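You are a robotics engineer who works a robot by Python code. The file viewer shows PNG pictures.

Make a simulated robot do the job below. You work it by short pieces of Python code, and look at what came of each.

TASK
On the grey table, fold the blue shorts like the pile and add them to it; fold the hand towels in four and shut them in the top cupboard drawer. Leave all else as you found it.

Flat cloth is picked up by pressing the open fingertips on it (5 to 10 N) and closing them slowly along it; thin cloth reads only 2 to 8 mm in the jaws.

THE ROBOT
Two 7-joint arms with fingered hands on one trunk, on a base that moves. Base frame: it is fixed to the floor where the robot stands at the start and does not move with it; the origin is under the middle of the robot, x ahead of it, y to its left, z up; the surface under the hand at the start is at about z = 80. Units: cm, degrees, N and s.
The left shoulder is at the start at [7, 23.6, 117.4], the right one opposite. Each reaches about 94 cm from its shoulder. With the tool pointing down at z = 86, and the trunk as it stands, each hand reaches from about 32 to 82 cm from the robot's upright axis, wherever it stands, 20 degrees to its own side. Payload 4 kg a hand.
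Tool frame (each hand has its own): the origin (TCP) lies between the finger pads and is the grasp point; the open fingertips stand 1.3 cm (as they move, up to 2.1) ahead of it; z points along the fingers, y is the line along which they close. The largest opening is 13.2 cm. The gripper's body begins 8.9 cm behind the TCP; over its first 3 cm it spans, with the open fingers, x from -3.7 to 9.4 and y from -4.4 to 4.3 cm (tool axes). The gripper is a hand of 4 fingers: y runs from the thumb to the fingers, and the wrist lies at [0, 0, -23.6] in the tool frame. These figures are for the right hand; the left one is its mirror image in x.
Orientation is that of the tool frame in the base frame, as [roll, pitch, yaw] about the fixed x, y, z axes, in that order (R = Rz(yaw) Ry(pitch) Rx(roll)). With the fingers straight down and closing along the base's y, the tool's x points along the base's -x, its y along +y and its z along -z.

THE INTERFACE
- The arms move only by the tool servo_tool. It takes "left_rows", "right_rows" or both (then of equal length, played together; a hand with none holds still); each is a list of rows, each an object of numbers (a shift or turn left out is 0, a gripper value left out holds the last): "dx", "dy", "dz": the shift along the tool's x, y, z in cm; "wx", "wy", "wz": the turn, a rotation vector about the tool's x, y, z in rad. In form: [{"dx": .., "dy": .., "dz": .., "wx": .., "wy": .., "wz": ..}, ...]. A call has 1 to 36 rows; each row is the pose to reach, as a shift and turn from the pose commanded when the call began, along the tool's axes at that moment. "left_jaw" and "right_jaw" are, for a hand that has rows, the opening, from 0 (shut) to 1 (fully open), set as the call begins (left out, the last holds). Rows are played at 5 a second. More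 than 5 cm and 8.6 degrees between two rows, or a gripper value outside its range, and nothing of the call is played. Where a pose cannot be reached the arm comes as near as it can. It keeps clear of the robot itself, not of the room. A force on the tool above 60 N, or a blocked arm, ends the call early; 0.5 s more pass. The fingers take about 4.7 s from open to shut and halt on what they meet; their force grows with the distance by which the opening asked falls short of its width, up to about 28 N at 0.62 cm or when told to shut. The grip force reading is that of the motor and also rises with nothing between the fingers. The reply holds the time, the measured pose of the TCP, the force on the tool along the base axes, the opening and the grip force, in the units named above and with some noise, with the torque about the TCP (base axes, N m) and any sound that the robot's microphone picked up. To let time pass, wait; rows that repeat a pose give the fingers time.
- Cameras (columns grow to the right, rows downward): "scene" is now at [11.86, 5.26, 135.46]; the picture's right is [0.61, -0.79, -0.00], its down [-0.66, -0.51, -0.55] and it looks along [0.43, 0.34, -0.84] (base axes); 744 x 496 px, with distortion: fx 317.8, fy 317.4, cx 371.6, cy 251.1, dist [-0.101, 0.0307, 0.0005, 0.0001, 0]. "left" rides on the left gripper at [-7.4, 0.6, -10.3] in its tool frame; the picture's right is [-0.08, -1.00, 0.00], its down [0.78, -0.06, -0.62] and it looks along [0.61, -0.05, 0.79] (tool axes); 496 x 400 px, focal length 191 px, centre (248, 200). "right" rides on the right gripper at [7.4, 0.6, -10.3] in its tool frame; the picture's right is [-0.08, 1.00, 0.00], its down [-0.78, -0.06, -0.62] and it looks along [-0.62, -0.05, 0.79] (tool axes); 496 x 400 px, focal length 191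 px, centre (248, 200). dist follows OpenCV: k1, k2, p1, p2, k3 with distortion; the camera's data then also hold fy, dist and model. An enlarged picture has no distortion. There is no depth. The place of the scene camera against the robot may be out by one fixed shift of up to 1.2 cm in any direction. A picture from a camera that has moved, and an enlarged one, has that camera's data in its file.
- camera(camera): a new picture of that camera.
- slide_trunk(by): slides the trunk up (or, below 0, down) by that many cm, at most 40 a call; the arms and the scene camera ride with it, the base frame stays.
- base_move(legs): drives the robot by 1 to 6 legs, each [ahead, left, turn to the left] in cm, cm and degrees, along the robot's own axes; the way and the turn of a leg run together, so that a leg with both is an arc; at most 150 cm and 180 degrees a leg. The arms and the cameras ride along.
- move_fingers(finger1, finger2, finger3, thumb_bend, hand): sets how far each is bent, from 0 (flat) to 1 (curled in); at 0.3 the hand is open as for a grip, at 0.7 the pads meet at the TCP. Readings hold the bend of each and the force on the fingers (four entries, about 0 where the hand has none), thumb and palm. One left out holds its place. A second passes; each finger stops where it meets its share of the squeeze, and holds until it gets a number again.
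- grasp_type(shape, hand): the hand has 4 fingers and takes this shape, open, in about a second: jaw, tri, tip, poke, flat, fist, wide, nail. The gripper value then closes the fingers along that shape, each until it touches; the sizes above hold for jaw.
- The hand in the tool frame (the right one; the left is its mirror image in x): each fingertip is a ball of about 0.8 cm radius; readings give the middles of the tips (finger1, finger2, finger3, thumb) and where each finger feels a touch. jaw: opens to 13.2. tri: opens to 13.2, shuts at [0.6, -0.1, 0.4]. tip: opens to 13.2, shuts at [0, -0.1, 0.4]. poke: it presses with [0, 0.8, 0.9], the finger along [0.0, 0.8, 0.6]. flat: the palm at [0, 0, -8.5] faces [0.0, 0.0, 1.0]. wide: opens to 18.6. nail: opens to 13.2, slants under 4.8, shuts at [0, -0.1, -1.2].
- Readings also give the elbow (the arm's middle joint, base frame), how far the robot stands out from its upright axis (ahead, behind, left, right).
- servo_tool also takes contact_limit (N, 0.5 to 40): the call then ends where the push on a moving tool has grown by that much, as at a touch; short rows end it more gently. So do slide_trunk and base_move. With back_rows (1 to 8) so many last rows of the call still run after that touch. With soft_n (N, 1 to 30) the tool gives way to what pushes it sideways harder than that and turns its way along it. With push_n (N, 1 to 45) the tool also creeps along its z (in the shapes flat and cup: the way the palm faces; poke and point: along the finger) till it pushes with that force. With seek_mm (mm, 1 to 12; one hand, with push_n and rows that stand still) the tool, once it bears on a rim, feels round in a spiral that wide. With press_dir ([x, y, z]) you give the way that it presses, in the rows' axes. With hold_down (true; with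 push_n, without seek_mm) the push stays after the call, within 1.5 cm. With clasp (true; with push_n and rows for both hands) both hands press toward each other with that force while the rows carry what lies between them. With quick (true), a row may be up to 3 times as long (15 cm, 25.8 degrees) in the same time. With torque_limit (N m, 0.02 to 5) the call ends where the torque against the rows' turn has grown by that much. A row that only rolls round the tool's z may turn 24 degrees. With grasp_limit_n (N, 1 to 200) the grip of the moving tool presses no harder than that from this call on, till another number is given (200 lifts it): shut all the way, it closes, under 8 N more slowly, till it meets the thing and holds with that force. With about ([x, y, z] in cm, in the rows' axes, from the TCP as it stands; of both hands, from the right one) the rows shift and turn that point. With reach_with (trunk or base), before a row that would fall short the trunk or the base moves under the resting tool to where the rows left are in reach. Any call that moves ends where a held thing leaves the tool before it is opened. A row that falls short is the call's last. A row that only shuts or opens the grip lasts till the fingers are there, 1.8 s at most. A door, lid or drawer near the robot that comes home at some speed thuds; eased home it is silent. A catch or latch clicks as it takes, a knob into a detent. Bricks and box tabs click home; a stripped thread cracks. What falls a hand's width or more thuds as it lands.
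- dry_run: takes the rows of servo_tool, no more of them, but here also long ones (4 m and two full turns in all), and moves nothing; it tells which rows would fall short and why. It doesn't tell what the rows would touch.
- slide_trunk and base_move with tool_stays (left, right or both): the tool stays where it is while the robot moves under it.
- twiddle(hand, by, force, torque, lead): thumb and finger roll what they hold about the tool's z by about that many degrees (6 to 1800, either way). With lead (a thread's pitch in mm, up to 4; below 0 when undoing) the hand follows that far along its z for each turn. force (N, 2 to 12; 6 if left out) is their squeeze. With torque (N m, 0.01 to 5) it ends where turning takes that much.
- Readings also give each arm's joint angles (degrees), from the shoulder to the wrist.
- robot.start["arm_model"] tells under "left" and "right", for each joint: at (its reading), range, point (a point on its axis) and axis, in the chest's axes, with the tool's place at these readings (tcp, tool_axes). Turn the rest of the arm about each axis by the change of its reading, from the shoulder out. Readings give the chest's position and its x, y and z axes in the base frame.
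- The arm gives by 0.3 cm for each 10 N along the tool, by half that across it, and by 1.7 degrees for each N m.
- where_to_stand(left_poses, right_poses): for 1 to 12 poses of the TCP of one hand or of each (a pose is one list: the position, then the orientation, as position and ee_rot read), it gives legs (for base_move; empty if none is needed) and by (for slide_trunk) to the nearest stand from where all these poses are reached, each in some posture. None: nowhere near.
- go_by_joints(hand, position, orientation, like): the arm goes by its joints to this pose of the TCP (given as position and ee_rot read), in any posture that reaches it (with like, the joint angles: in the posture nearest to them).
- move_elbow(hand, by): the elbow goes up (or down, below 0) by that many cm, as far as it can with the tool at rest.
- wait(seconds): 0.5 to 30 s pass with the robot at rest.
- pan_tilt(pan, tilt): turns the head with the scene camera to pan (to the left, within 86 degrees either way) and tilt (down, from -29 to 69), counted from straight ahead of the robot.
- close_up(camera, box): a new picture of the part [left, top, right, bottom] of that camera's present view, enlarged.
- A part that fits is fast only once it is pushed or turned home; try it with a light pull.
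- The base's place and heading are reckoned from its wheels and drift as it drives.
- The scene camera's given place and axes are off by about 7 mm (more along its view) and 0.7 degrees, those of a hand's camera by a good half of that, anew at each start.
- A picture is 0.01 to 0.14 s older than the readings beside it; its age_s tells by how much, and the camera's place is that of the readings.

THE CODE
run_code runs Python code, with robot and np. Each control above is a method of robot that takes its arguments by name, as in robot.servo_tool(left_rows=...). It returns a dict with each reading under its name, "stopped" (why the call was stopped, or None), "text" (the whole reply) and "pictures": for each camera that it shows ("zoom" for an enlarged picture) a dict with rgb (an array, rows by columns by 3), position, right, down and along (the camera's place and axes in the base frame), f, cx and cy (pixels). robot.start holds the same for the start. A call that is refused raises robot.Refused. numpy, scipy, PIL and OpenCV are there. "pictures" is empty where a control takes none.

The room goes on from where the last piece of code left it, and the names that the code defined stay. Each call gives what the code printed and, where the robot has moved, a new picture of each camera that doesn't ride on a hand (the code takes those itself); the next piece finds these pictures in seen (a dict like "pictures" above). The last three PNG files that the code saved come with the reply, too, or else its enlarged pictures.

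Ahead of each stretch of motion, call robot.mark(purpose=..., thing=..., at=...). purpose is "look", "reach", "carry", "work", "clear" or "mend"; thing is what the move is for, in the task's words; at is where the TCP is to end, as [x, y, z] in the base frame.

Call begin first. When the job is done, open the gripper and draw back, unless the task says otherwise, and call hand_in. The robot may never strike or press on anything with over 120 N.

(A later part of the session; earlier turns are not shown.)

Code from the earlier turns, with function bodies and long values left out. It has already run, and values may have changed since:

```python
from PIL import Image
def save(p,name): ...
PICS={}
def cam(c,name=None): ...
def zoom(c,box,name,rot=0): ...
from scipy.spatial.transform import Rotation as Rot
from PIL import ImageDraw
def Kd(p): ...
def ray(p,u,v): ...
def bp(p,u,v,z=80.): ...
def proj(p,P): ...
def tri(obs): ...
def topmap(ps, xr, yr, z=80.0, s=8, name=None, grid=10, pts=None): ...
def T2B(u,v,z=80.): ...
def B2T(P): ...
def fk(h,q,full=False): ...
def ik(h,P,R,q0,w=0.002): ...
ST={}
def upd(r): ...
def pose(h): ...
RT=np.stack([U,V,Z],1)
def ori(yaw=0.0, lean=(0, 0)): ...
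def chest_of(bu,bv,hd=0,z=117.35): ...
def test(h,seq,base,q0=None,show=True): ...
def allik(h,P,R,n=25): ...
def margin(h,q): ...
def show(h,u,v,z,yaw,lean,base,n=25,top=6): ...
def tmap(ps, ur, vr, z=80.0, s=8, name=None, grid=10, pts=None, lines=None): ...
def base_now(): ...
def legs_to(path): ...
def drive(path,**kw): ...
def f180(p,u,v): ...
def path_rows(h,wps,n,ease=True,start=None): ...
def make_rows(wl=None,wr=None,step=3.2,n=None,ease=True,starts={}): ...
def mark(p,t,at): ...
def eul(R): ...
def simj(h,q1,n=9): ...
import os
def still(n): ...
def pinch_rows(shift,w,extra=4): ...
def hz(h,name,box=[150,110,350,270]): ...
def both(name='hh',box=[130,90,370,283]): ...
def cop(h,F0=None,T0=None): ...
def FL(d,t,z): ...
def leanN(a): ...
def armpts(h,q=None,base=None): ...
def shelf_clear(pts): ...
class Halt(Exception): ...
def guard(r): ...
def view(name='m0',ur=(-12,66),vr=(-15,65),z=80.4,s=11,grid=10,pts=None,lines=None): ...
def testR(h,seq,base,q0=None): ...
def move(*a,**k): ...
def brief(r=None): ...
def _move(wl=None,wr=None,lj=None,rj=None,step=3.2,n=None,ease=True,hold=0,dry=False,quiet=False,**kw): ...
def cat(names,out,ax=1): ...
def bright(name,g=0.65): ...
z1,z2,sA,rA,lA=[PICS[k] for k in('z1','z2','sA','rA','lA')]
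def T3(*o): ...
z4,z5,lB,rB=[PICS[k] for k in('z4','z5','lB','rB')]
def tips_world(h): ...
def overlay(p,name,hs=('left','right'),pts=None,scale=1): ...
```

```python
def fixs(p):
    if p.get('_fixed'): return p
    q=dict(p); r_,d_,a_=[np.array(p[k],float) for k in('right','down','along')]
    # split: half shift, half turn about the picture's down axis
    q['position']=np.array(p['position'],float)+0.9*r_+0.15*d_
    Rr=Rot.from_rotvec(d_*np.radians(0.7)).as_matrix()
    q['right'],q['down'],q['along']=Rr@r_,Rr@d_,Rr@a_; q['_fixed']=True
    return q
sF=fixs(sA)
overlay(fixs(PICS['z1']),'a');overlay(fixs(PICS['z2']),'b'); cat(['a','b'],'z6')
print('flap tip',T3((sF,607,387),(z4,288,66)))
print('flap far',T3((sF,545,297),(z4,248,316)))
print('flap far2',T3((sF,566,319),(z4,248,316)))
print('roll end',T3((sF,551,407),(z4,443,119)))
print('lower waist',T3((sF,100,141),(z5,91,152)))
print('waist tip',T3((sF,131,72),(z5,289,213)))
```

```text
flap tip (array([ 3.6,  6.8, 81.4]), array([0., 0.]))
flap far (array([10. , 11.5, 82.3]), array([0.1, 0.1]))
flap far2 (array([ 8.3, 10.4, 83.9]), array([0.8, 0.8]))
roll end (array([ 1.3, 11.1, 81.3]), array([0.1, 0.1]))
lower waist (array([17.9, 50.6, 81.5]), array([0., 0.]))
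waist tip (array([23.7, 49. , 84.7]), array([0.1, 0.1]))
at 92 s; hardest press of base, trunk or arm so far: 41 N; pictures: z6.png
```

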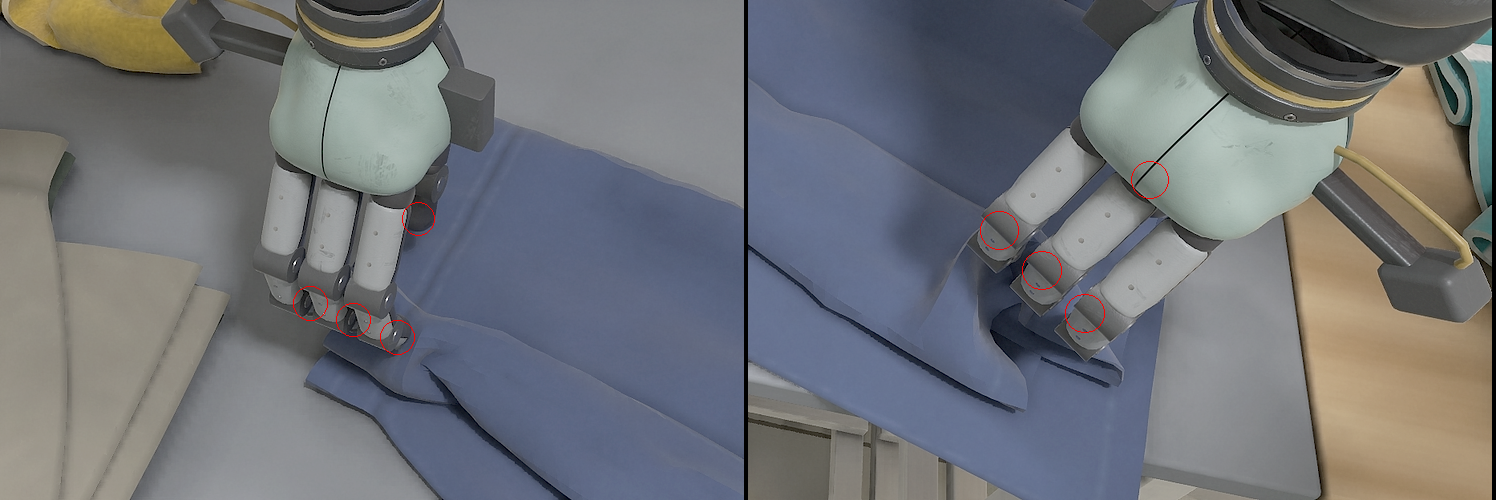

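```python
_cam=cam
def view(name='m0',ur=(-12,66),vr=(-15,65),z=80.4,s=11,grid=10,pts=None,lines=None,g=None):
    p=fixs(robot.camera(camera='scene')['pictures']['scene'])
    C=np.array([T2B(u,v,z) for u in np.linspace(*ur,5) for v in np.linspace(*vr,5)]); uv=proj(p,C)
    x0,y0=np.clip(uv.min(0)-5,0,[743,495]); x1,y1=np.clip(uv.max(0)+5,0,[744,496])
    zs=fixs(robot.close_up(camera='scene',box=[int(x0),int(y0),int(x1),int(y1)])['pictures']['zoom'])
    PICS['vs']=p; PICS['vz']=zs
    tmap([p,zs],ur,vr,z=z,s=s,name=name,grid=grid,pts=pts,lines=lines)
    if g: bright(name,g)
def both(name='hh',box=[130,90,370,283],g=.7):
    Image.fromarray(np.hstack([hz('left','hl',box),hz('right','hr',box)])).save(name+'.png'); bright(name,g)
move(wl=[((21.9,47.3,83.4),None)],wr=[((7.2,9.4,82.2),None)],n=4)
move(wl=[((21.9,47.3,83.4),None)],wr=[((7.0,9.6,82.2),None)],n=2,hold=9,lj=0,rj=0)
print(ST['left_fingertips'],ST['right_fingertips'])
both('h1')
move(wl=[((22,47.4,85.5),None),((23,47.3,88),ori(70,leanN(8)))],wr=[((7.5,9,85.5),None),((10,7.5,93),ori(62,leanN(8)))],step=2.2)
both('h2')
view(ur=(-12,50),vr=(-10,62),s=13,g=.75)
```

```text
t 93.2 base [-39.1  32.7  -0.2] chest z 126.4
  left [21.9 47.3 83.5] z [ 0. -0. -1.] y [-0.97  0.24 -0.  ] w 5.21 gf 0.0 F [-0.3 -0.3  0.6] q [  96   17 -124   75  -59   13  -44] shelf 15
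  right [ 7.2  9.4 82.2] z [ 0. -0. -1.] y [-0.75  0.67 -0.  ] w 5.28 gf 0.0 F [-0.3 -0.1  0.2] q [  96   43 -124  111  -61   -6   17] shelf 25
t 95.9 base [-39.1  32.7  -0.2] chest z 126.4
  left [21.9 47.3 83.4] z [ 0. -0. -1.] y [-0.97  0.24 -0.  ] w 0.0 gf 0.1 F [-0.4 -0.2  0.6] q [  96   17 -124   75  -59   13  -44] shelf 15
  right [ 7.   9.6 82.3] z [ 0.  0. -1.] y [-0.75  0.67 -0.  ] w 0.0 gf 27.7 F [-0.3  0.3  0.8] q [  96   43 -124  111  -61   -6   18] shelf 25
[[-2.3, 0.15, 0.59], [-0.07, 0.93, 0.57], [2.33, 0.57, 0.61], [0.07, -1.01, 0.35]] [[2.23, -0.25, 0.33], [0.11, 0.89, 0.77], [-2.32, -0.2, 0.36], [-0.02, -0.94, 0.39]]
t 100.7 base [-39.1  32.7  -0.2] chest z 126.5
  left [23.1 47.2 88.1] z [ 0.13 -0.04 -0.99] y [-0.93  0.34 -0.14] w 0.0 gf 28.4 F [-1.6 -2.6  0.2] q [ 101   23 -123   86  -57    6  -46] shelf 13
  right [10.   7.6 92.9] z [ 0.14 -0.03 -0.99] y [-0.87  0.47 -0.14] w 0.0 gf 29.2 F [ 0.7  2.6 -0.8] q [ 110   48 -121  120  -68   -4    6] shelf 21
at 101 s; hardest press of base, trunk or arm so far: 41 N; pictures: scene, h1.png, h2.png, m0.png
```

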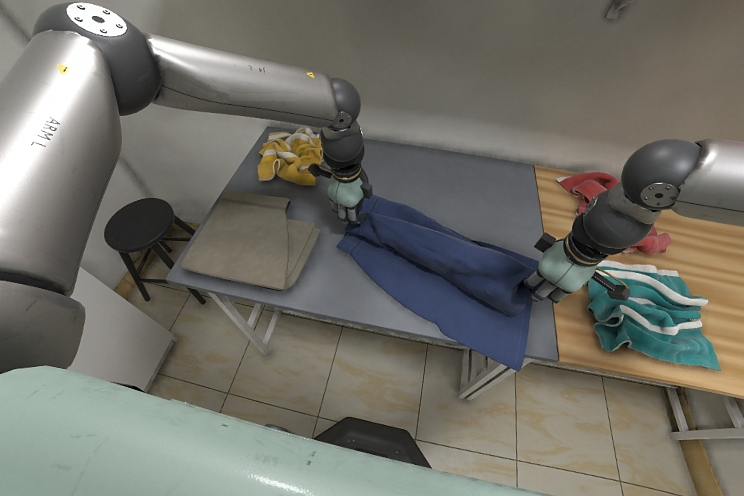

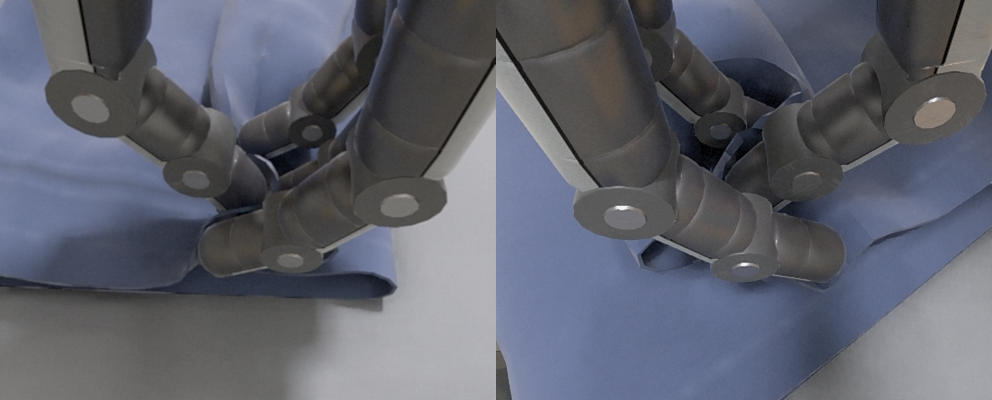

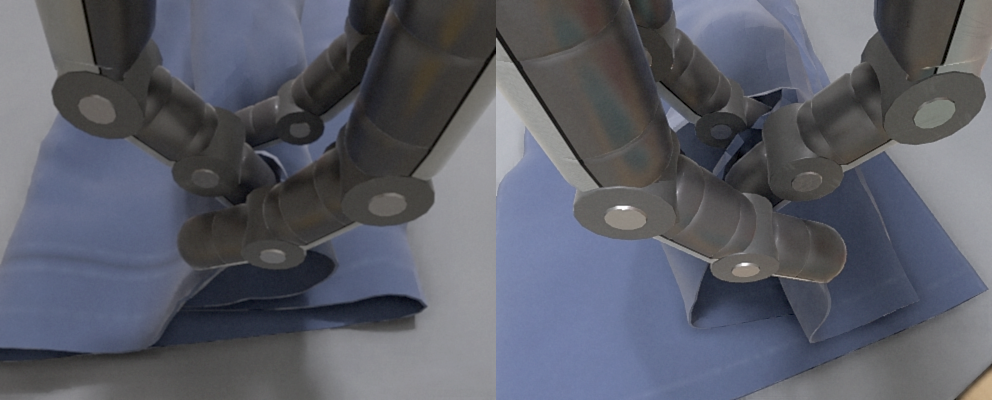

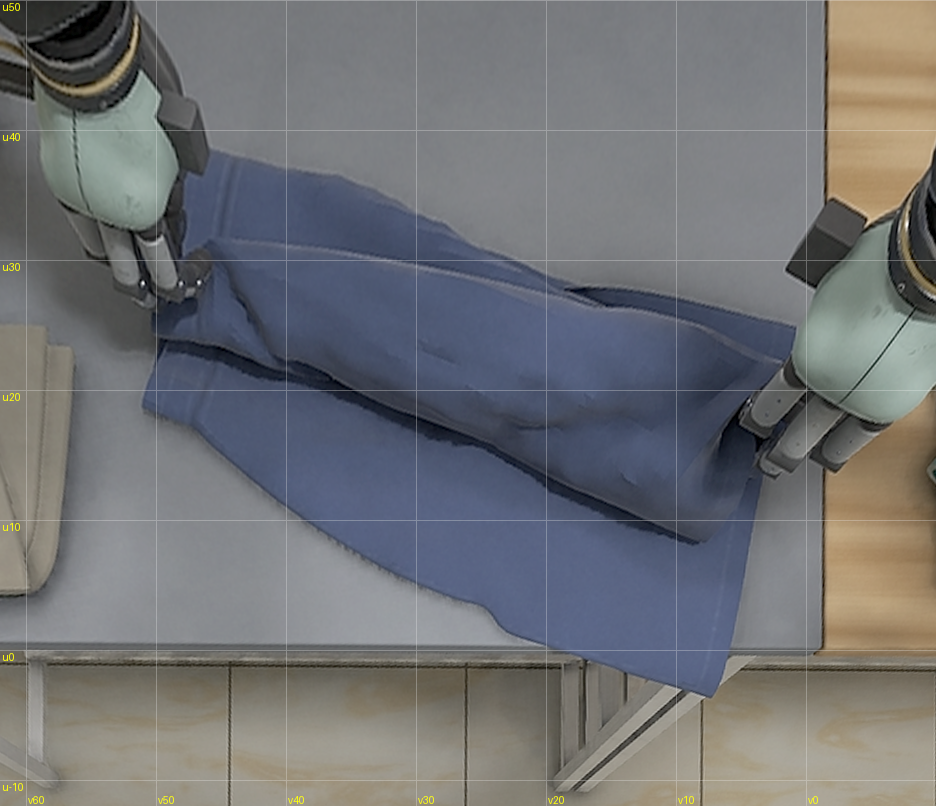

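```python
def oriN(ang,lean,base_yaw=90):
    # closing axis across an edge that is turned 'ang' degrees from +v toward +u; lean>0: fingers point away from me
    n=np.array([np.cos(np.radians(ang)),-np.sin(np.radians(ang))])
    return ori(base_yaw-ang,tuple(lean*n))
WL=[((30.5,46,94.5),oriN(14,22)),((24.5,47,92),oriN(18,30)),((20.9,47.6,87),oriN(24,36))]
WR=[((25,6.2,106.5),oriN(14,22)),((12,8.2,102.5),oriN(18,30)),((3.3,9.7,91.5),oriN(24,36))]
testR('right',WR+[((-0.2,10.6,82.8),oriN(26,a)) for a in(30,45)],base_now()+(126.5,))
testR('left',WL+[((19.3,47.8,83),oriN(26,a)) for a in(30,45)],base_now()+(126.5,))
move(wl=WL,wr=WR,step=2.6,dry=True);
```

```text
right [ 25.    6.2 106.5] [ 121.   38. -120.   97.  -70.    2.  -19.] err 0.0 0.0 elbow [ -6. -10. 140.] shelf 10
  right [ 12.    8.2 102.5] [ 123.   42. -122.  132.  -75.  -17.   14.] err 0.0 0.0 elbow [ -8. -12. 140.] shelf 26
  right [ 3.3  9.7 91.5] [ 109.   16. -136.  141.  -81.  -39.   60.] err 0.3 0.3 elbow [  1.   1. 135.] shelf 24
  right [-0.2 10.6 82.8] [  96.   15. -140.  134.  -76.  -46.   59.] err 0.0 0.0 elbow [  2.   2. 128.] shelf 23
  right [-0.2 10.6 82.8] [  96.    3. -144.  131.  -81.  -45.   72.] err 2.4 7.9 elbow [  3.   9. 128.] shelf 22
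  left [30.5 46.  94.5] [ 104.   24. -120.   82.  -52.    0.  -44.] err 0.0 0.0 elbow [  0.  68. 133.] shelf 9
  left [24.5 47.  92. ] [ 103.   36. -122.  103.  -43.  -17.  -44.] err 0.0 0.0 elbow [ -3.  74. 132.] shelf 18
  left [20.9 47.6 87. ] [  97.   42. -128.  110.  -27.  -27.  -58.] err 0.0 0.0 elbow [ -5.  78. 128.] shelf 26
  left [19.3 47.8 83. ] [  95.   39. -129.  106.  -29.  -23.  -59.] err 0.0 0.0 elbow [ -3.  76. 127.] shelf 26
  left [19.3 47.8 83. ] [  89.   46. -134.  111.   -2.  -34.  -77.] err 0.0 0.0 elbow [ -6.  79. 124.] shelf 32
dry 21 ['every row is in reach']
at 101 s; hardest press of base, trunk or arm so far: 41 N; pictures: scene
```

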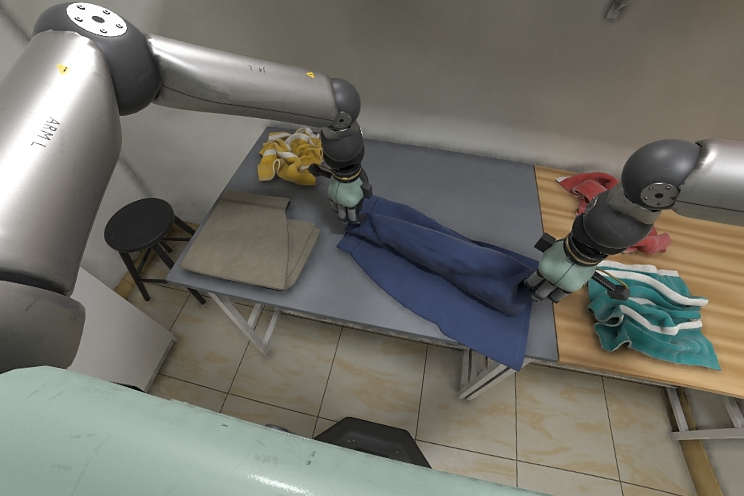

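```python
def keep_dist(a,d0=None,d1=None):
    (PL,RL),(PR,RR)=pose('left'),pose('right'); N=len(a['left_rows'])
    if d0 is None: d0=np.linalg.norm(PL-PR)
    if d1 is None: d1=d0
    for i,(l,r_) in enumerate(zip(a['left_rows'],a['right_rows'])):
        pl=PL+RL@np.array([l['dx'],l['dy'],l['dz']]); pr=PR+RR@np.array([r_['dx'],r_['dy'],r_['dz']])
        d=np.linalg.norm(pl-pr); e=(pl-pr)/d; t=d0+(d1-d0)*(i+1)/N
        pl=pl+e*(t-d)/2; pr=pr-e*(t-d)/2
        l['dx'],l['dy'],l['dz']=[float(x) for x in RL.T@(pl-PL)]; r_['dx'],r_['dy'],r_['dz']=[float(x) for x in RR.T@(pr-PR)]
    return a
def _move(wl=None,wr=None,lj=None,rj=None,step=3.2,n=None,ease=True,hold=0,dry=False,quiet=False,dist=None,force=False,**kw):
    a=make_rows(wl,wr,step,n,ease)
    N=len(next(iter(a.values())))
    if N+hold>36:
        a=make_rows(wl,wr,step,36-hold,ease); N=len(next(iter(a.values())))
        assert N+hold<=36,'too long %d'%N
    if dist is not None: a=keep_dist(a,None,None if dist is True else dist)
    for k in a: a[k]=a[k]+[a[k][-1]]*hold
    r=robot.dry_run(**a); t=[l for l in r['text'].split('\n') if 'fingertips at' not in l]
    if dry: print('dry',N,t); return r
    if 'fall short' in r['text'] and not force and 'reach_with' not in kw: raise Halt(t)
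    if lj is not None: a['left_jaw']=lj
    if rj is not None: a['right_jaw']=rj
    r=upd(robot.servo_tool(**a,**kw))
    if not quiet or r.get('stopped'): brief(r)
    return r
mark('mend','blue shorts',(-0.2,10.6,82.8))
move(wl=WL,wr=WR,step=2.4,dist=True)
both('h2',box=[70,10,430,300])
view(ur=(-12,50),vr=(-10,62),s=13,g=.75)
```

```text
t 106.0 base [-39.1  32.7  -0.2] chest z 126.5
  left [20.7 47.7 86.9] z [ 0.53 -0.24 -0.81] y [-0.74  0.34 -0.58] w 0.0 gf 28.0 F [-1.9 -2.5  0.6] q [  95   44 -124  112  -29  -29  -60] shelf 26
  right [ 3.4  9.9 91.6] z [ 0.54 -0.24 -0.81] y [-0.74  0.33 -0.59] w 0.0 gf 27.8 F [ 1.3  2.9 -0.4] q [ 113   11 -141  143  -76  -39   64] shelf 24
at 106 s; hardest press of base, trunk or arm so far: 41 N; pictures: scene, h2.png, m0.png
```

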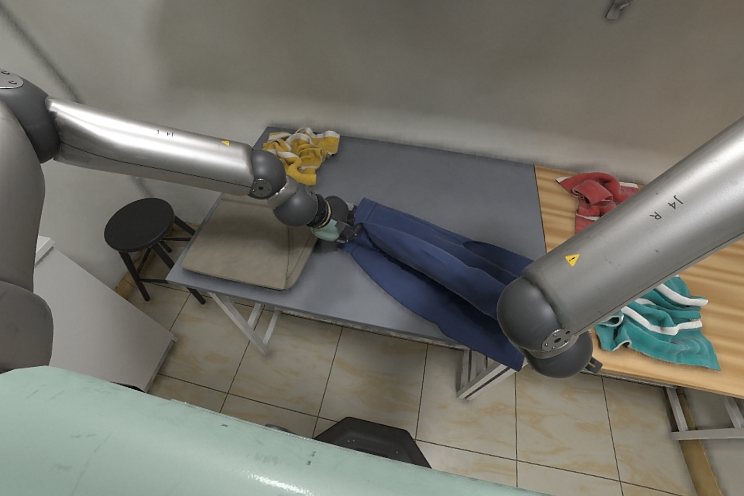

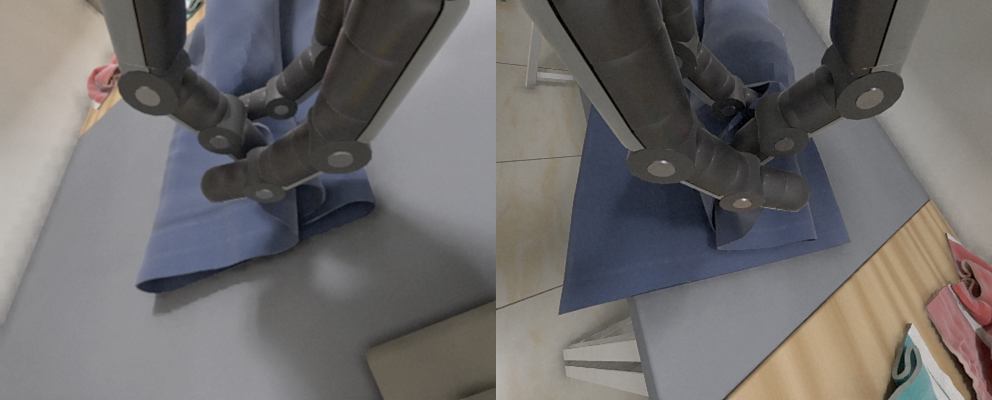

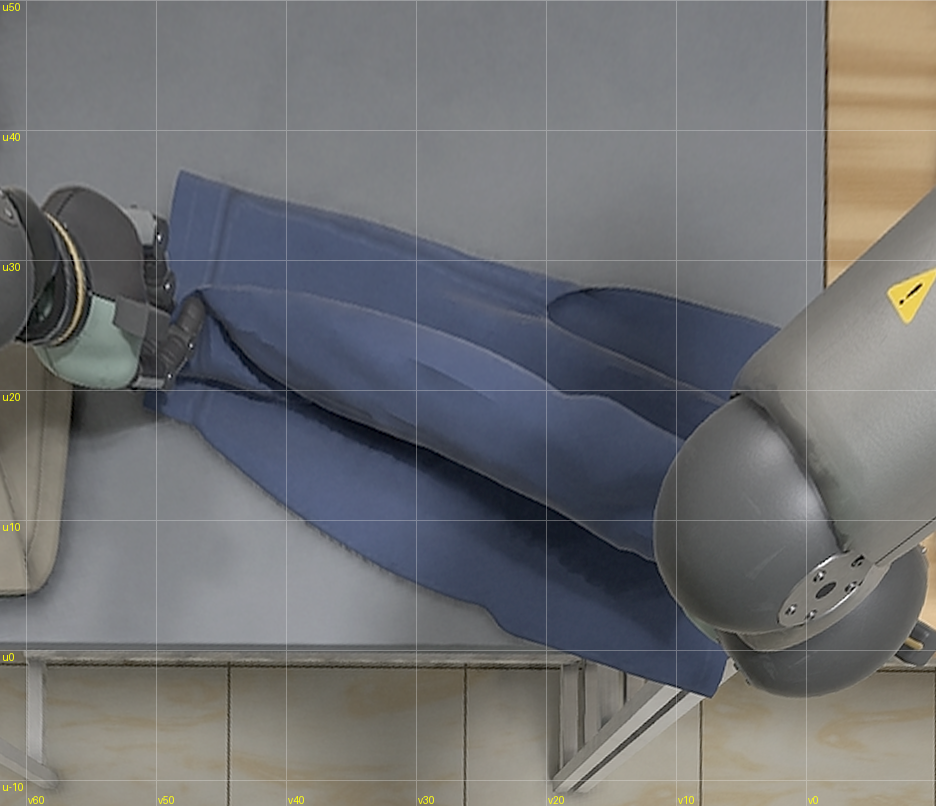

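```python
WL=[((28,46.8,92.5),oriN(18,32)),((36,46,96),oriN(12,30))]
WR=[((16,7.6,99.5),oriN(18,32)),((27.5,5.8,105),oriN(12,30))]
testR('right',WR,base_now()+(126.5,)); testR('left',WL,base_now()+(126.5,))
move(wl=WL,wr=WR,step=2.6,dist=True)
view('m1',ur=(-12,50),vr=(-10,62),s=10,g=.75)
move(wl=[((33,46.3,92.5),oriN(14,30)),((22.3,47.4,84.5),oriN(24,34))],wr=[((23.5,6.3,99.5),oriN(14,30)),((5.5,9.4,85),oriN(24,30))],step=2.2,dist=True)
both('h2',box=[70,10,430,300])
view(ur=(-12,50),vr=(-10,62),s=13,g=.75)
```

```text
right [16.   7.6 99.5] [ 128.   34. -139.  125.  -58.  -20.   10.] err 0.0 0.0 elbow [ -7.  -9. 143.] shelf 23
  right [ 27.5   5.8 105. ] [ 129.   32. -139.  102.  -51.   -2.  -14.] err 0.0 0.0 elbow [ -7.  -8. 144.] shelf 12
  left [28.  46.8 92.5] [ 100.   35. -119.   97.  -43.  -16.  -49.] err 0.0 0.0 elbow [ -2.  74. 131.] shelf 16
  left [36 46 96] [ 101.   24. -116.   76.  -48.   -5.  -48.] err 0.0 0.0 elbow [  1.  67. 132.] shelf 8
t 109.1 base [-39.1  32.7  -0.2] chest z 126.4
  left [36.1 45.9 96.1] z [ 0.49 -0.1  -0.87] y [-0.85  0.18 -0.5 ] w 0.0 gf 28.4 F [-1.5 -2.2  0.3] q [ 101   24 -115   78  -50   -7  -47] shelf 8
  right [ 27.5   5.6 104.7] z [ 0.49 -0.11 -0.87] y [-0.85  0.18 -0.5 ] w 0.0 gf 27.9 F [ 0.3  2.3 -1. ] q [ 120   40 -122  102  -64   -9  -19] shelf 12
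t 113.6 base [-39.1  32.7  -0.2] chest z 126.5
  left [22.4 47.7 84.4] z [ 0.51 -0.22 -0.83] y [-0.76  0.34 -0.56] w 0.0 gf 28.2 F [-2.1 -2.2  0.1] q [  93   41 -124  106  -29  -26  -60] shelf 25
  right [ 5.4  9.3 85.2] z [ 0.46 -0.2  -0.87] y [-0.79  0.35 -0.5 ] w 0.0 gf 28.4 F [ 1.4  3.  -0.1] q [  98   31 -132  132  -73  -44   35] shelf 26
at 114 s; hardest press of base, trunk or arm so far: 41 N; pictures: scene, m1.png, h2.png, m0.png
```

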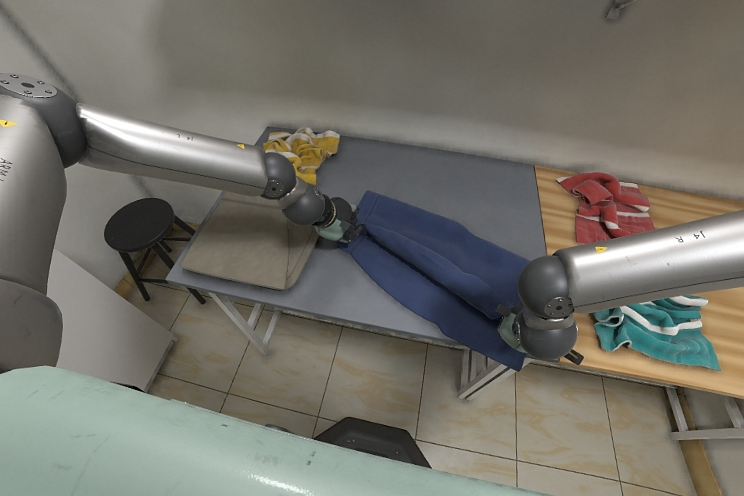

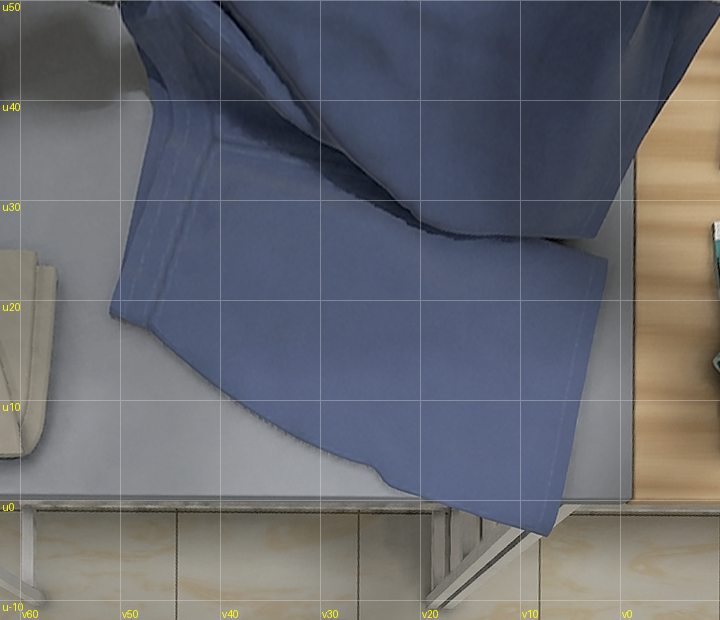

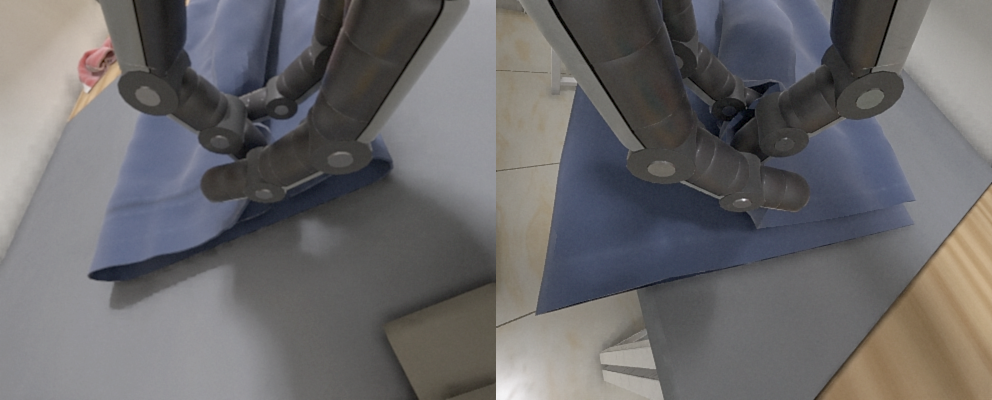

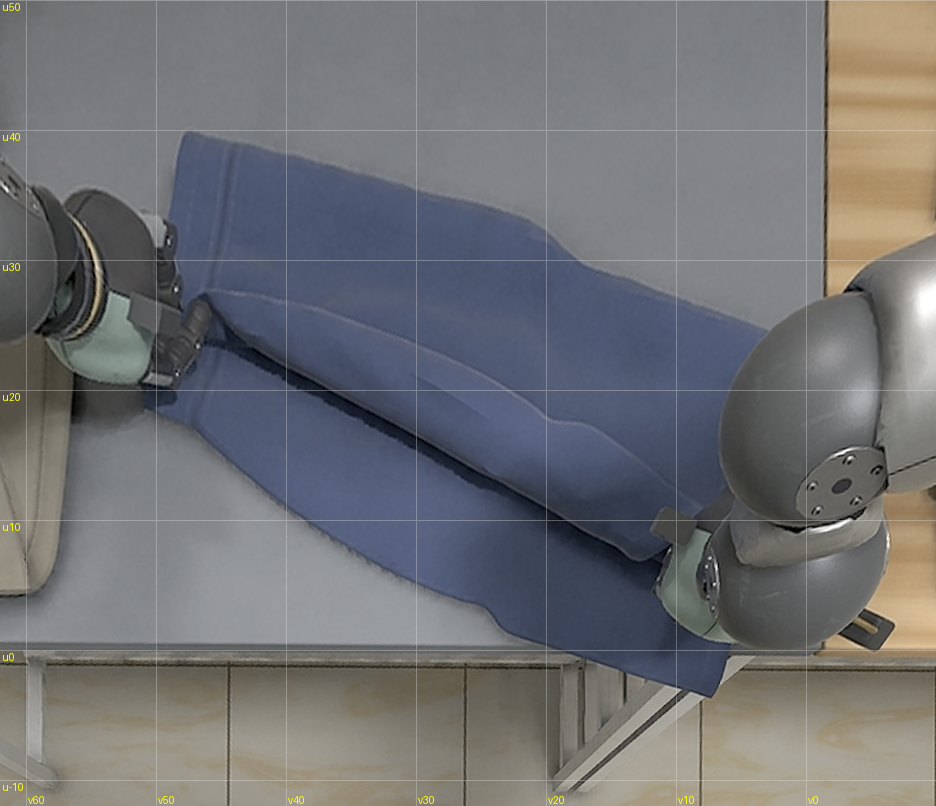

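```python
move(wl=[((20.0,47.9,83.0),oriN(25,36))],wr=[((2.0,10.1,82.7),oriN(25,28))],n=4,dist=True)
mark('mend','blue shorts',(14.5,28,82))
move(wl=[((19.3,48.1,83.1),None),((16.5,49,84),None),((14.5,45,89),oriN(25,22)),((14,29.5,87),oriN(25,0))],lj=0.42,step=2.6)
both('h2',box=[70,10,430,300])
pl=cam('left')
tmap([pl],(0,30),(12,45),z=81.2,s=20,name='m1',grid=5); bright('m1')
view(ur=(-12,50),vr=(-10,62),s=13,g=.75)
```

```text
t 114.9 base [-39.1  32.7  -0.2] chest z 126.4
  left [20. 48. 83.] z [ 0.53 -0.25 -0.81] y [-0.74  0.34 -0.58] w 0.0 gf 28.4 F [-1.6 -2.5  0.7] q [  88   45 -123  109  -24  -30  -66] shelf 29
  right [ 2.  10.  82.7] z [ 0.42 -0.2  -0.88] y [-0.8   0.37 -0.47] w 0.0 gf 27.7 F [1.7 3.2 0.2] q [  94   27 -133  132  -76  -46   44] shelf 25
t 118.1 base [-39.1  32.7  -0.2] chest z 126.3
  left [13.9 29.4 87. ] z [ 0. -0. -1.] y [-0.91  0.42 -0.  ] w 5.54 gf 0.0 F [-0.6 -0.5  0.2] q [  96    1 -113   81  -68    9  -35] shelf 18
  right [ 2.   9.9 82.7] z [ 0.42 -0.2  -0.88] y [-0.8   0.37 -0.47] w 0.0 gf 28.2 F [0.2 0.8 0. ] q [  94   27 -133  133  -76  -46   44] shelf 25
at 118 s; hardest press of base, trunk or arm so far: 41 N; pictures: scene, h2.png, m1.png, m0.png
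```

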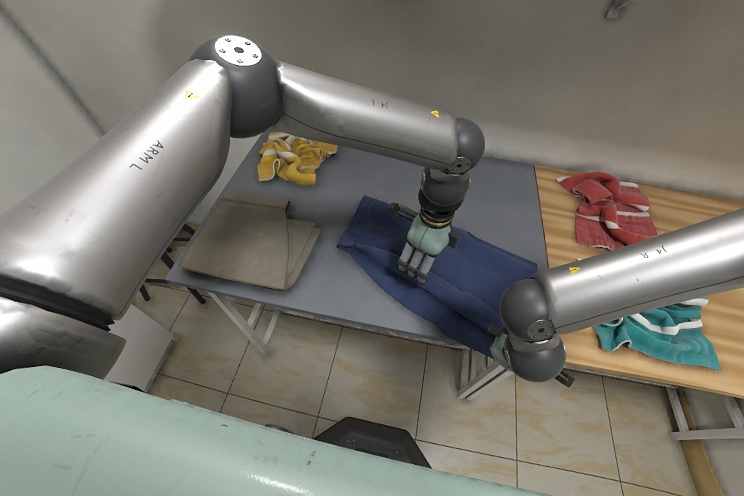

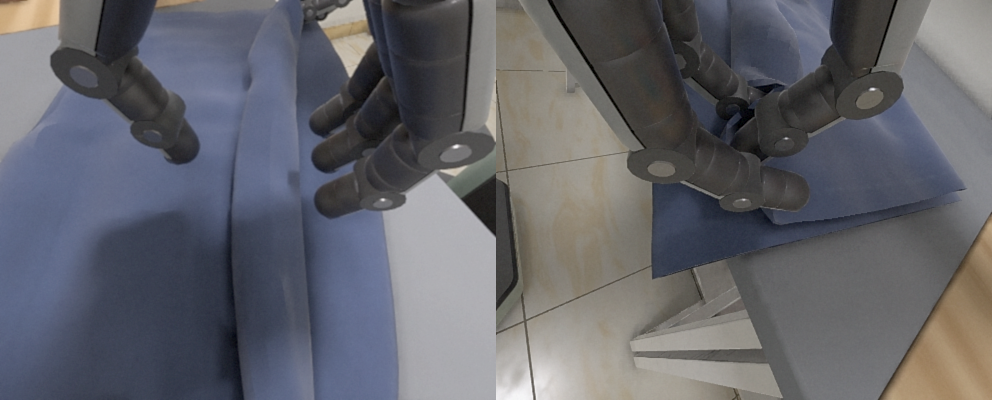

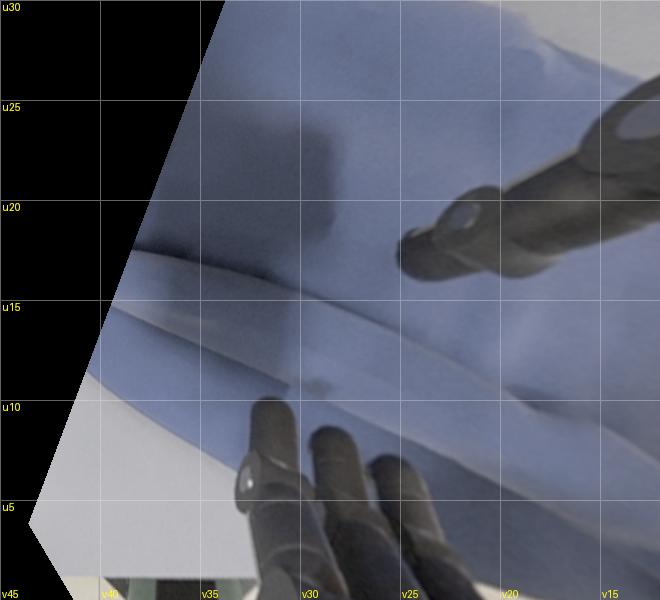

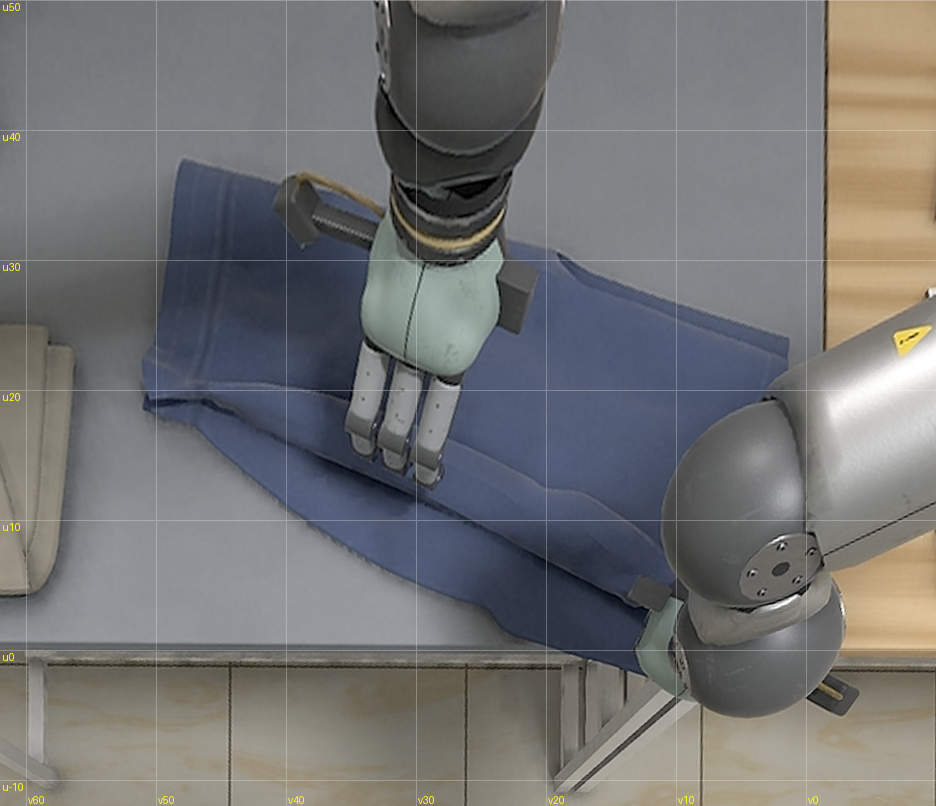

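```python
def at_tool(p,R,off):
    # TCP (table frame) such that the tool point 'off' is at p
    return (tuple(np.array(p,float)-RT.T@R@np.array(off,float)),R)
Rk=oriN(25,-12); th=(0,-5.2,0.4)
move(wl=[at_tool((19,25.5,85.5),Rk,th),at_tool((18,26,81.65),Rk,th)],lj=0.65,n=7)
move(wl=[at_tool((12.5,28.5,81.7),Rk,th),at_tool((9.5,29.9,82.6),Rk,th),at_tool((5,32,82.4),Rk,th),at_tool((2,33.4,82.6),Rk,th),at_tool((0.5,34,86),Rk,th)],step=1.5)
both('h2',box=[70,10,430,300])
view(ur=(-12,50),vr=(-10,62),s=13,g=.75)
```

```text
t 120.5 base [-39.1  32.7  -0.2] chest z 126.5
  left [13.5 28.2 83.1] z [-0.19  0.09 -0.98] y [-0.89  0.41  0.21] w 8.28 gf 0.0 F [-0.5 -0.4  0.2] q [  90  -13 -122   56  -72   26  -46] shelf 19
  right [ 2.   9.8 82.6] z [ 0.42 -0.2  -0.88] y [-0.8   0.37 -0.47] w 0.0 gf 28.2 F [0.2 0.7 0.3] q [  94   27 -133  132  -76  -46   44] shelf 25
t 125.1 base [-39.1  32.7  -0.2] chest z 126.5
  left [-4.1 36.1 87.4] z [-0.19  0.09 -0.98] y [-0.89  0.42  0.21] w 8.28 gf 0.1 F [-0.7 -0.4 -0.3] q [  98    9 -114  114  -69   10  -13] shelf 22
  right [ 2.   9.9 82.6] z [ 0.42 -0.2  -0.88] y [-0.8   0.37 -0.47] w 0.0 gf 27.7 F [-0.1  0.4  0. ] q [  94   27 -133  132  -75  -46   44] shelf 25
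at 125 s; hardest press of base, trunk or arm so far: 41 N; pictures: scene, h2.png, m0.png
```

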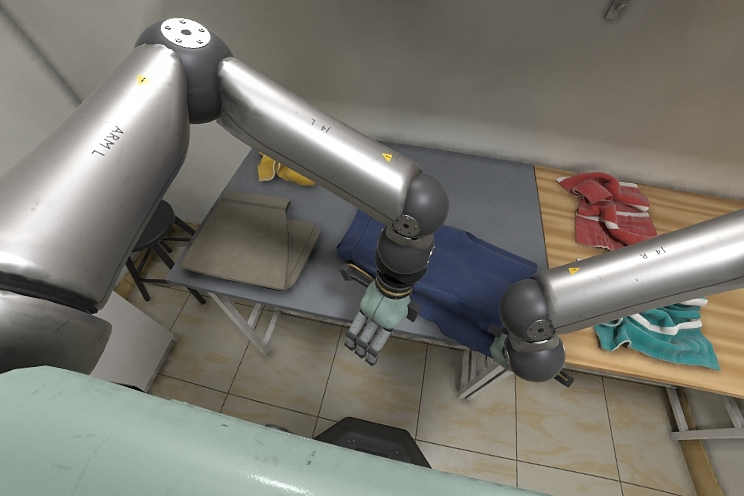

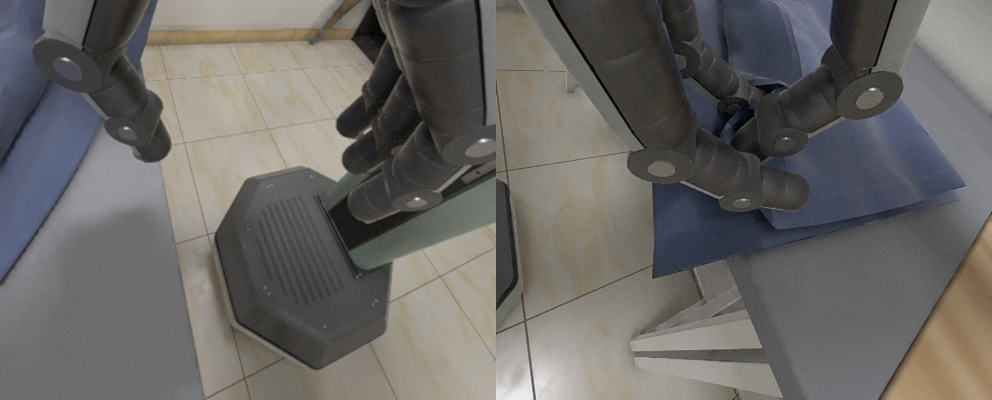

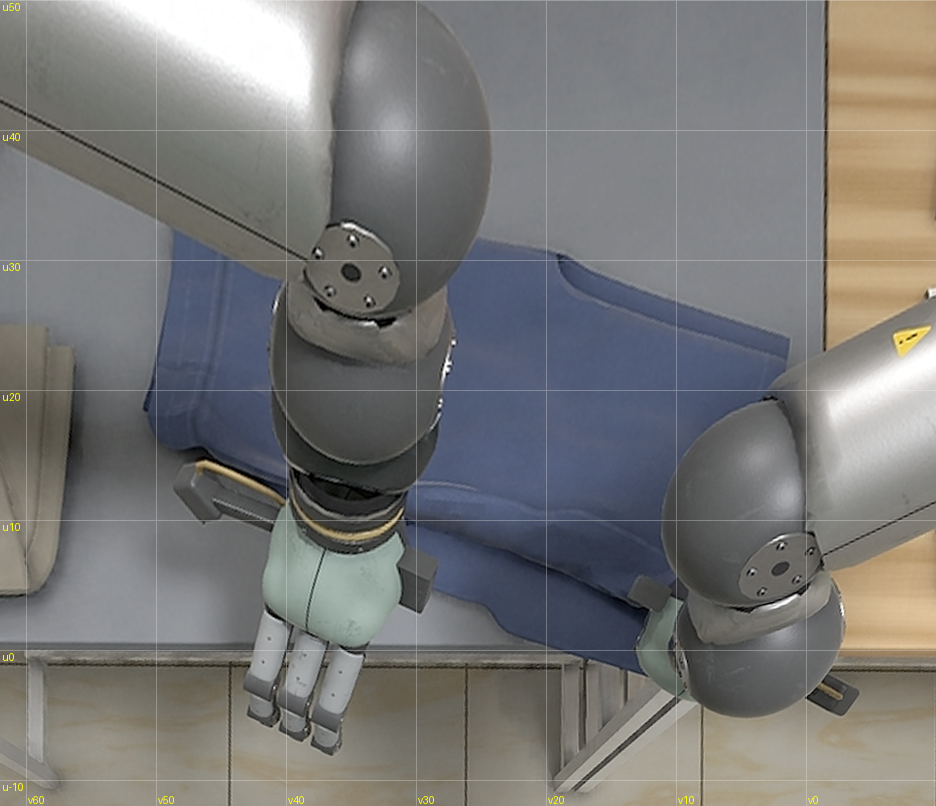

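```python
move(wl=[((2,36,89),oriN(22,-6)),((7,35,88.5),oriN(22,-2)),((11,33,87.5),oriN(22,0))],wr=[((1.2,10,82.9),None),((-1.5,9.5,85),None),((4.5,13,88),oriN(20,0))],lj=0.42,rj=0.42,step=1.6)
pl=cam('left');pr=cam('right')
tmap([pl],(0,30),(18,50),z=81.5,s=19,name='a',grid=5);tmap([pr],(-8,22),(0,32),z=81.5,s=19,name='b',grid=5); cat(['a','b'],'m1'); bright('m1')
both('h2',box=[110,10,390,280])
view(ur=(-12,50),vr=(-10,62),s=13,g=.75)
```

```text
t 129.3 base [-39.1  32.7  -0.2] chest z 126.4
  left [11.  33.  87.5] z [-0. -0. -1.] y [-0.93  0.37 -0.  ] w 5.51 gf 0.0 F [-0.8 -0.1  0.2] q [  99    7 -116   93  -64    8  -26] shelf 20
  right [ 4.5 13.  88. ] z [-0.  0. -1.] y [-0.94  0.34  0.  ] w 5.54 gf 0.1 F [-0.2 -0.1  0. ] q [ 105   40 -123  121  -64   -2    7] shelf 24
at 129 s; hardest press of base, trunk or arm so far: 41 N; pictures: scene, m1.png, h2.png, m0.png
```

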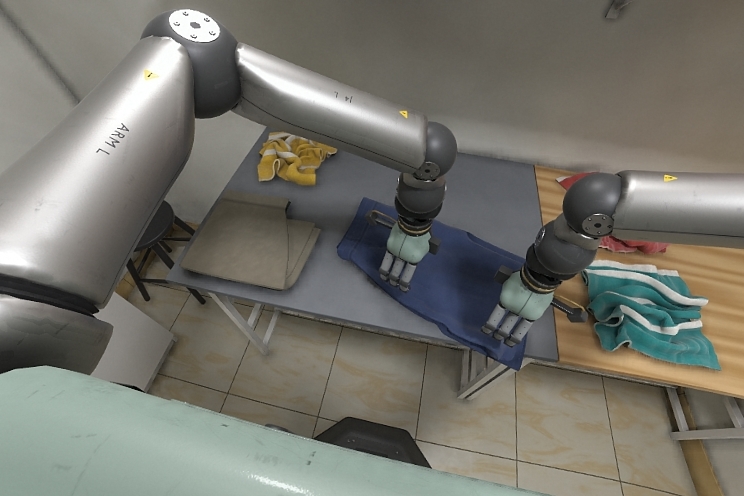

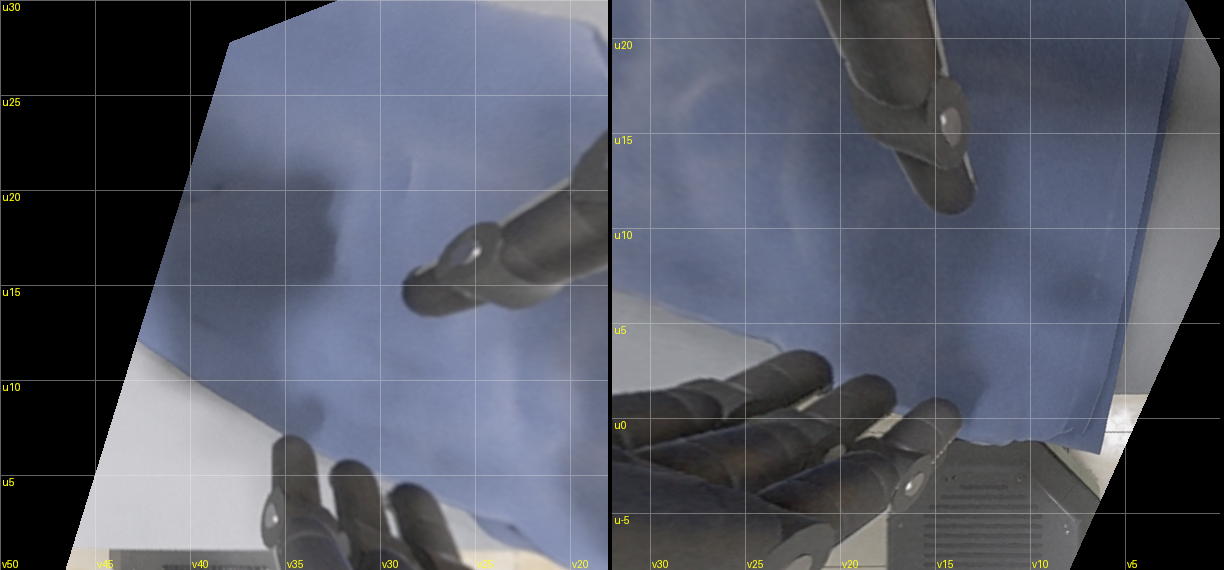

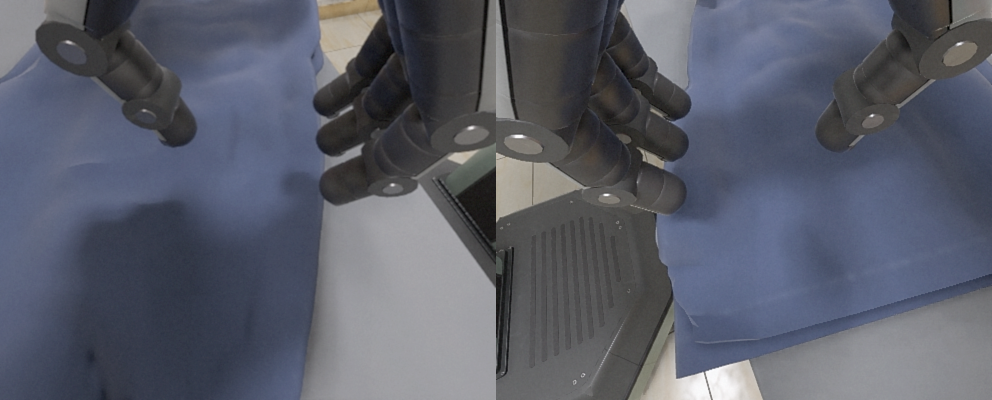

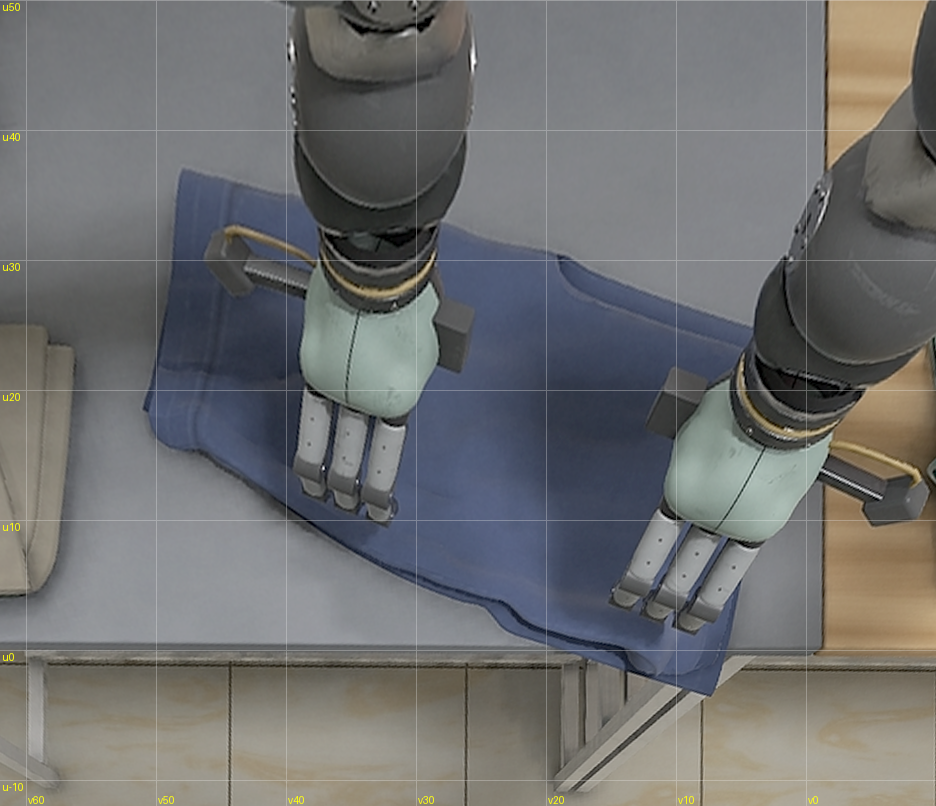

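```python
mark('reach','blue shorts',(25,48,81.5))
move(wl=[((9,52,95),oriN(10,0)),((8,72,97),ori(100))],wr=[((13,28,91),ori(30)),((25.2,47.5,87.5),ori(-8))],rj=0.5,step=3.6)
pr=cam('right')
tmap([pr],(12,42),(34,60),z=81.0,s=22,name='m1',grid=5); bright('m1')
zoom('right',[130,20,400,290],'z1',180); bright('z1')
view(ur=(-12,50),vr=(-10,62),s=13,g=.75)
```

```text
Traceback (most recent call last):
  File "code53", line 3, in <module>
    move(wl=[((9,52,95),oriN(10,0)),((8,72,97),ori(100))],wr=[((13,28,91),ori(30)),((25.2,47.5,87.5),ori(-8))],rj=0.5,step=3.6)
    ~~~~^^^^^^^^^^^^^^^^^^^^^^^^^^^^^^^^^^^^^^^^^^^^^^^^^^^^^^^^^^^^^^^^^^^^^^^^^^^^^^^^^^^^^^^^^^^^^^^^^^^^^^^^^^^^^^^^^^^^^^^
  File "code38", line 4, in move
    r=_move(*a,**k)
  File "code48", line 22, in _move
    if 'fall short' in r['text'] and not force and 'reach_with' not in kw: raise Halt(t)
                                                                           ^^^^^^^^^^^^^
Halt: ['right hand would fall short: row 13, 14, 15 (row 13: joint 2 at its end (1 is at the shoulder); short by 0.9 cm and 1.0 degrees; no clear posture reaches the last pose from here; it does with the base 7.1 cm ahead and 7.1 to the left and the trunk moved by -15.0; it does with the tool turned by [29.0, 8.0, 0.0] degrees about the base axes; with reach_with the robot looks for a place from which the rows are in reach)']
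at 129 s; hardest press of base, trunk or arm so far: 41 N; pictures: scene
```

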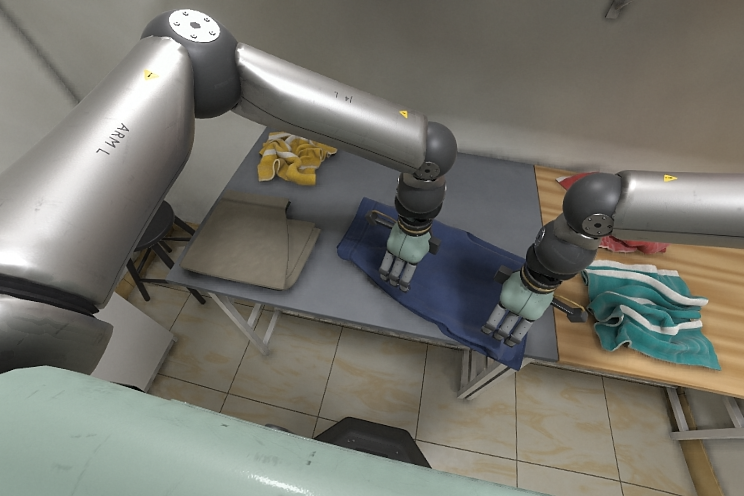

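```python
guard(drive([(-33,43,0)]))
move(wl=[((12,57,94),oriN(10,0)),((8,74,97),ori(100))],wr=[((18,35,89.5),ori(30)),((25.2,47.5,87.5),ori(-8))],rj=0.5,step=3.6)
pr=cam('right')
tmap([pr],(12,42),(34,60),z=81.0,s=22,name='m1',grid=5); bright('m1')
zoom('right',[130,20,400,290],'z1',180); bright('z1')
view(ur=(-12,50),vr=(-10,62),s=13,g=.75)
```

```text
t 131.1 base [-32.7  43.2  -0.1] chest z 126.4
  left [17.1 43.3 87.5] z [-0. -0. -1.] y [-0.93  0.37 -0.  ] w 5.51 gf 0.0 F [-0.4 -0.2  0.2] q [  99    7 -116   93  -64    8  -26] shelf 14
  right [10.6 23.3 88. ] z [-0.  0. -1.] y [-0.94  0.34  0.  ] w 5.54 gf 0.0 F [0.3 0.1 0.2] q [ 105   40 -123  121  -64   -2    7] shelf 19
t 135.1 base [-32.7  43.2  -0.2] chest z 126.5
  left [ 8.  74.  96.9] z [-0. -0. -1.] y [-0.98 -0.18  0.  ] w 5.51 gf 0.0 F [-0.7  0.1  0.1] q [ 119   63 -121  129  -78    7  -16] shelf 19
  right [25.3 47.5 87.5] z [ 0. -0. -1.] y [ 0.14  0.99 -0.  ] w 6.5 gf 0.1 F [0. 0. 0.] q [  93   -5 -113   63  -71   13   77] shelf 10
at 135 s; hardest press of base, trunk or arm so far: 41 N; pictures: scene, m1.png, z1.png, m0.png
```

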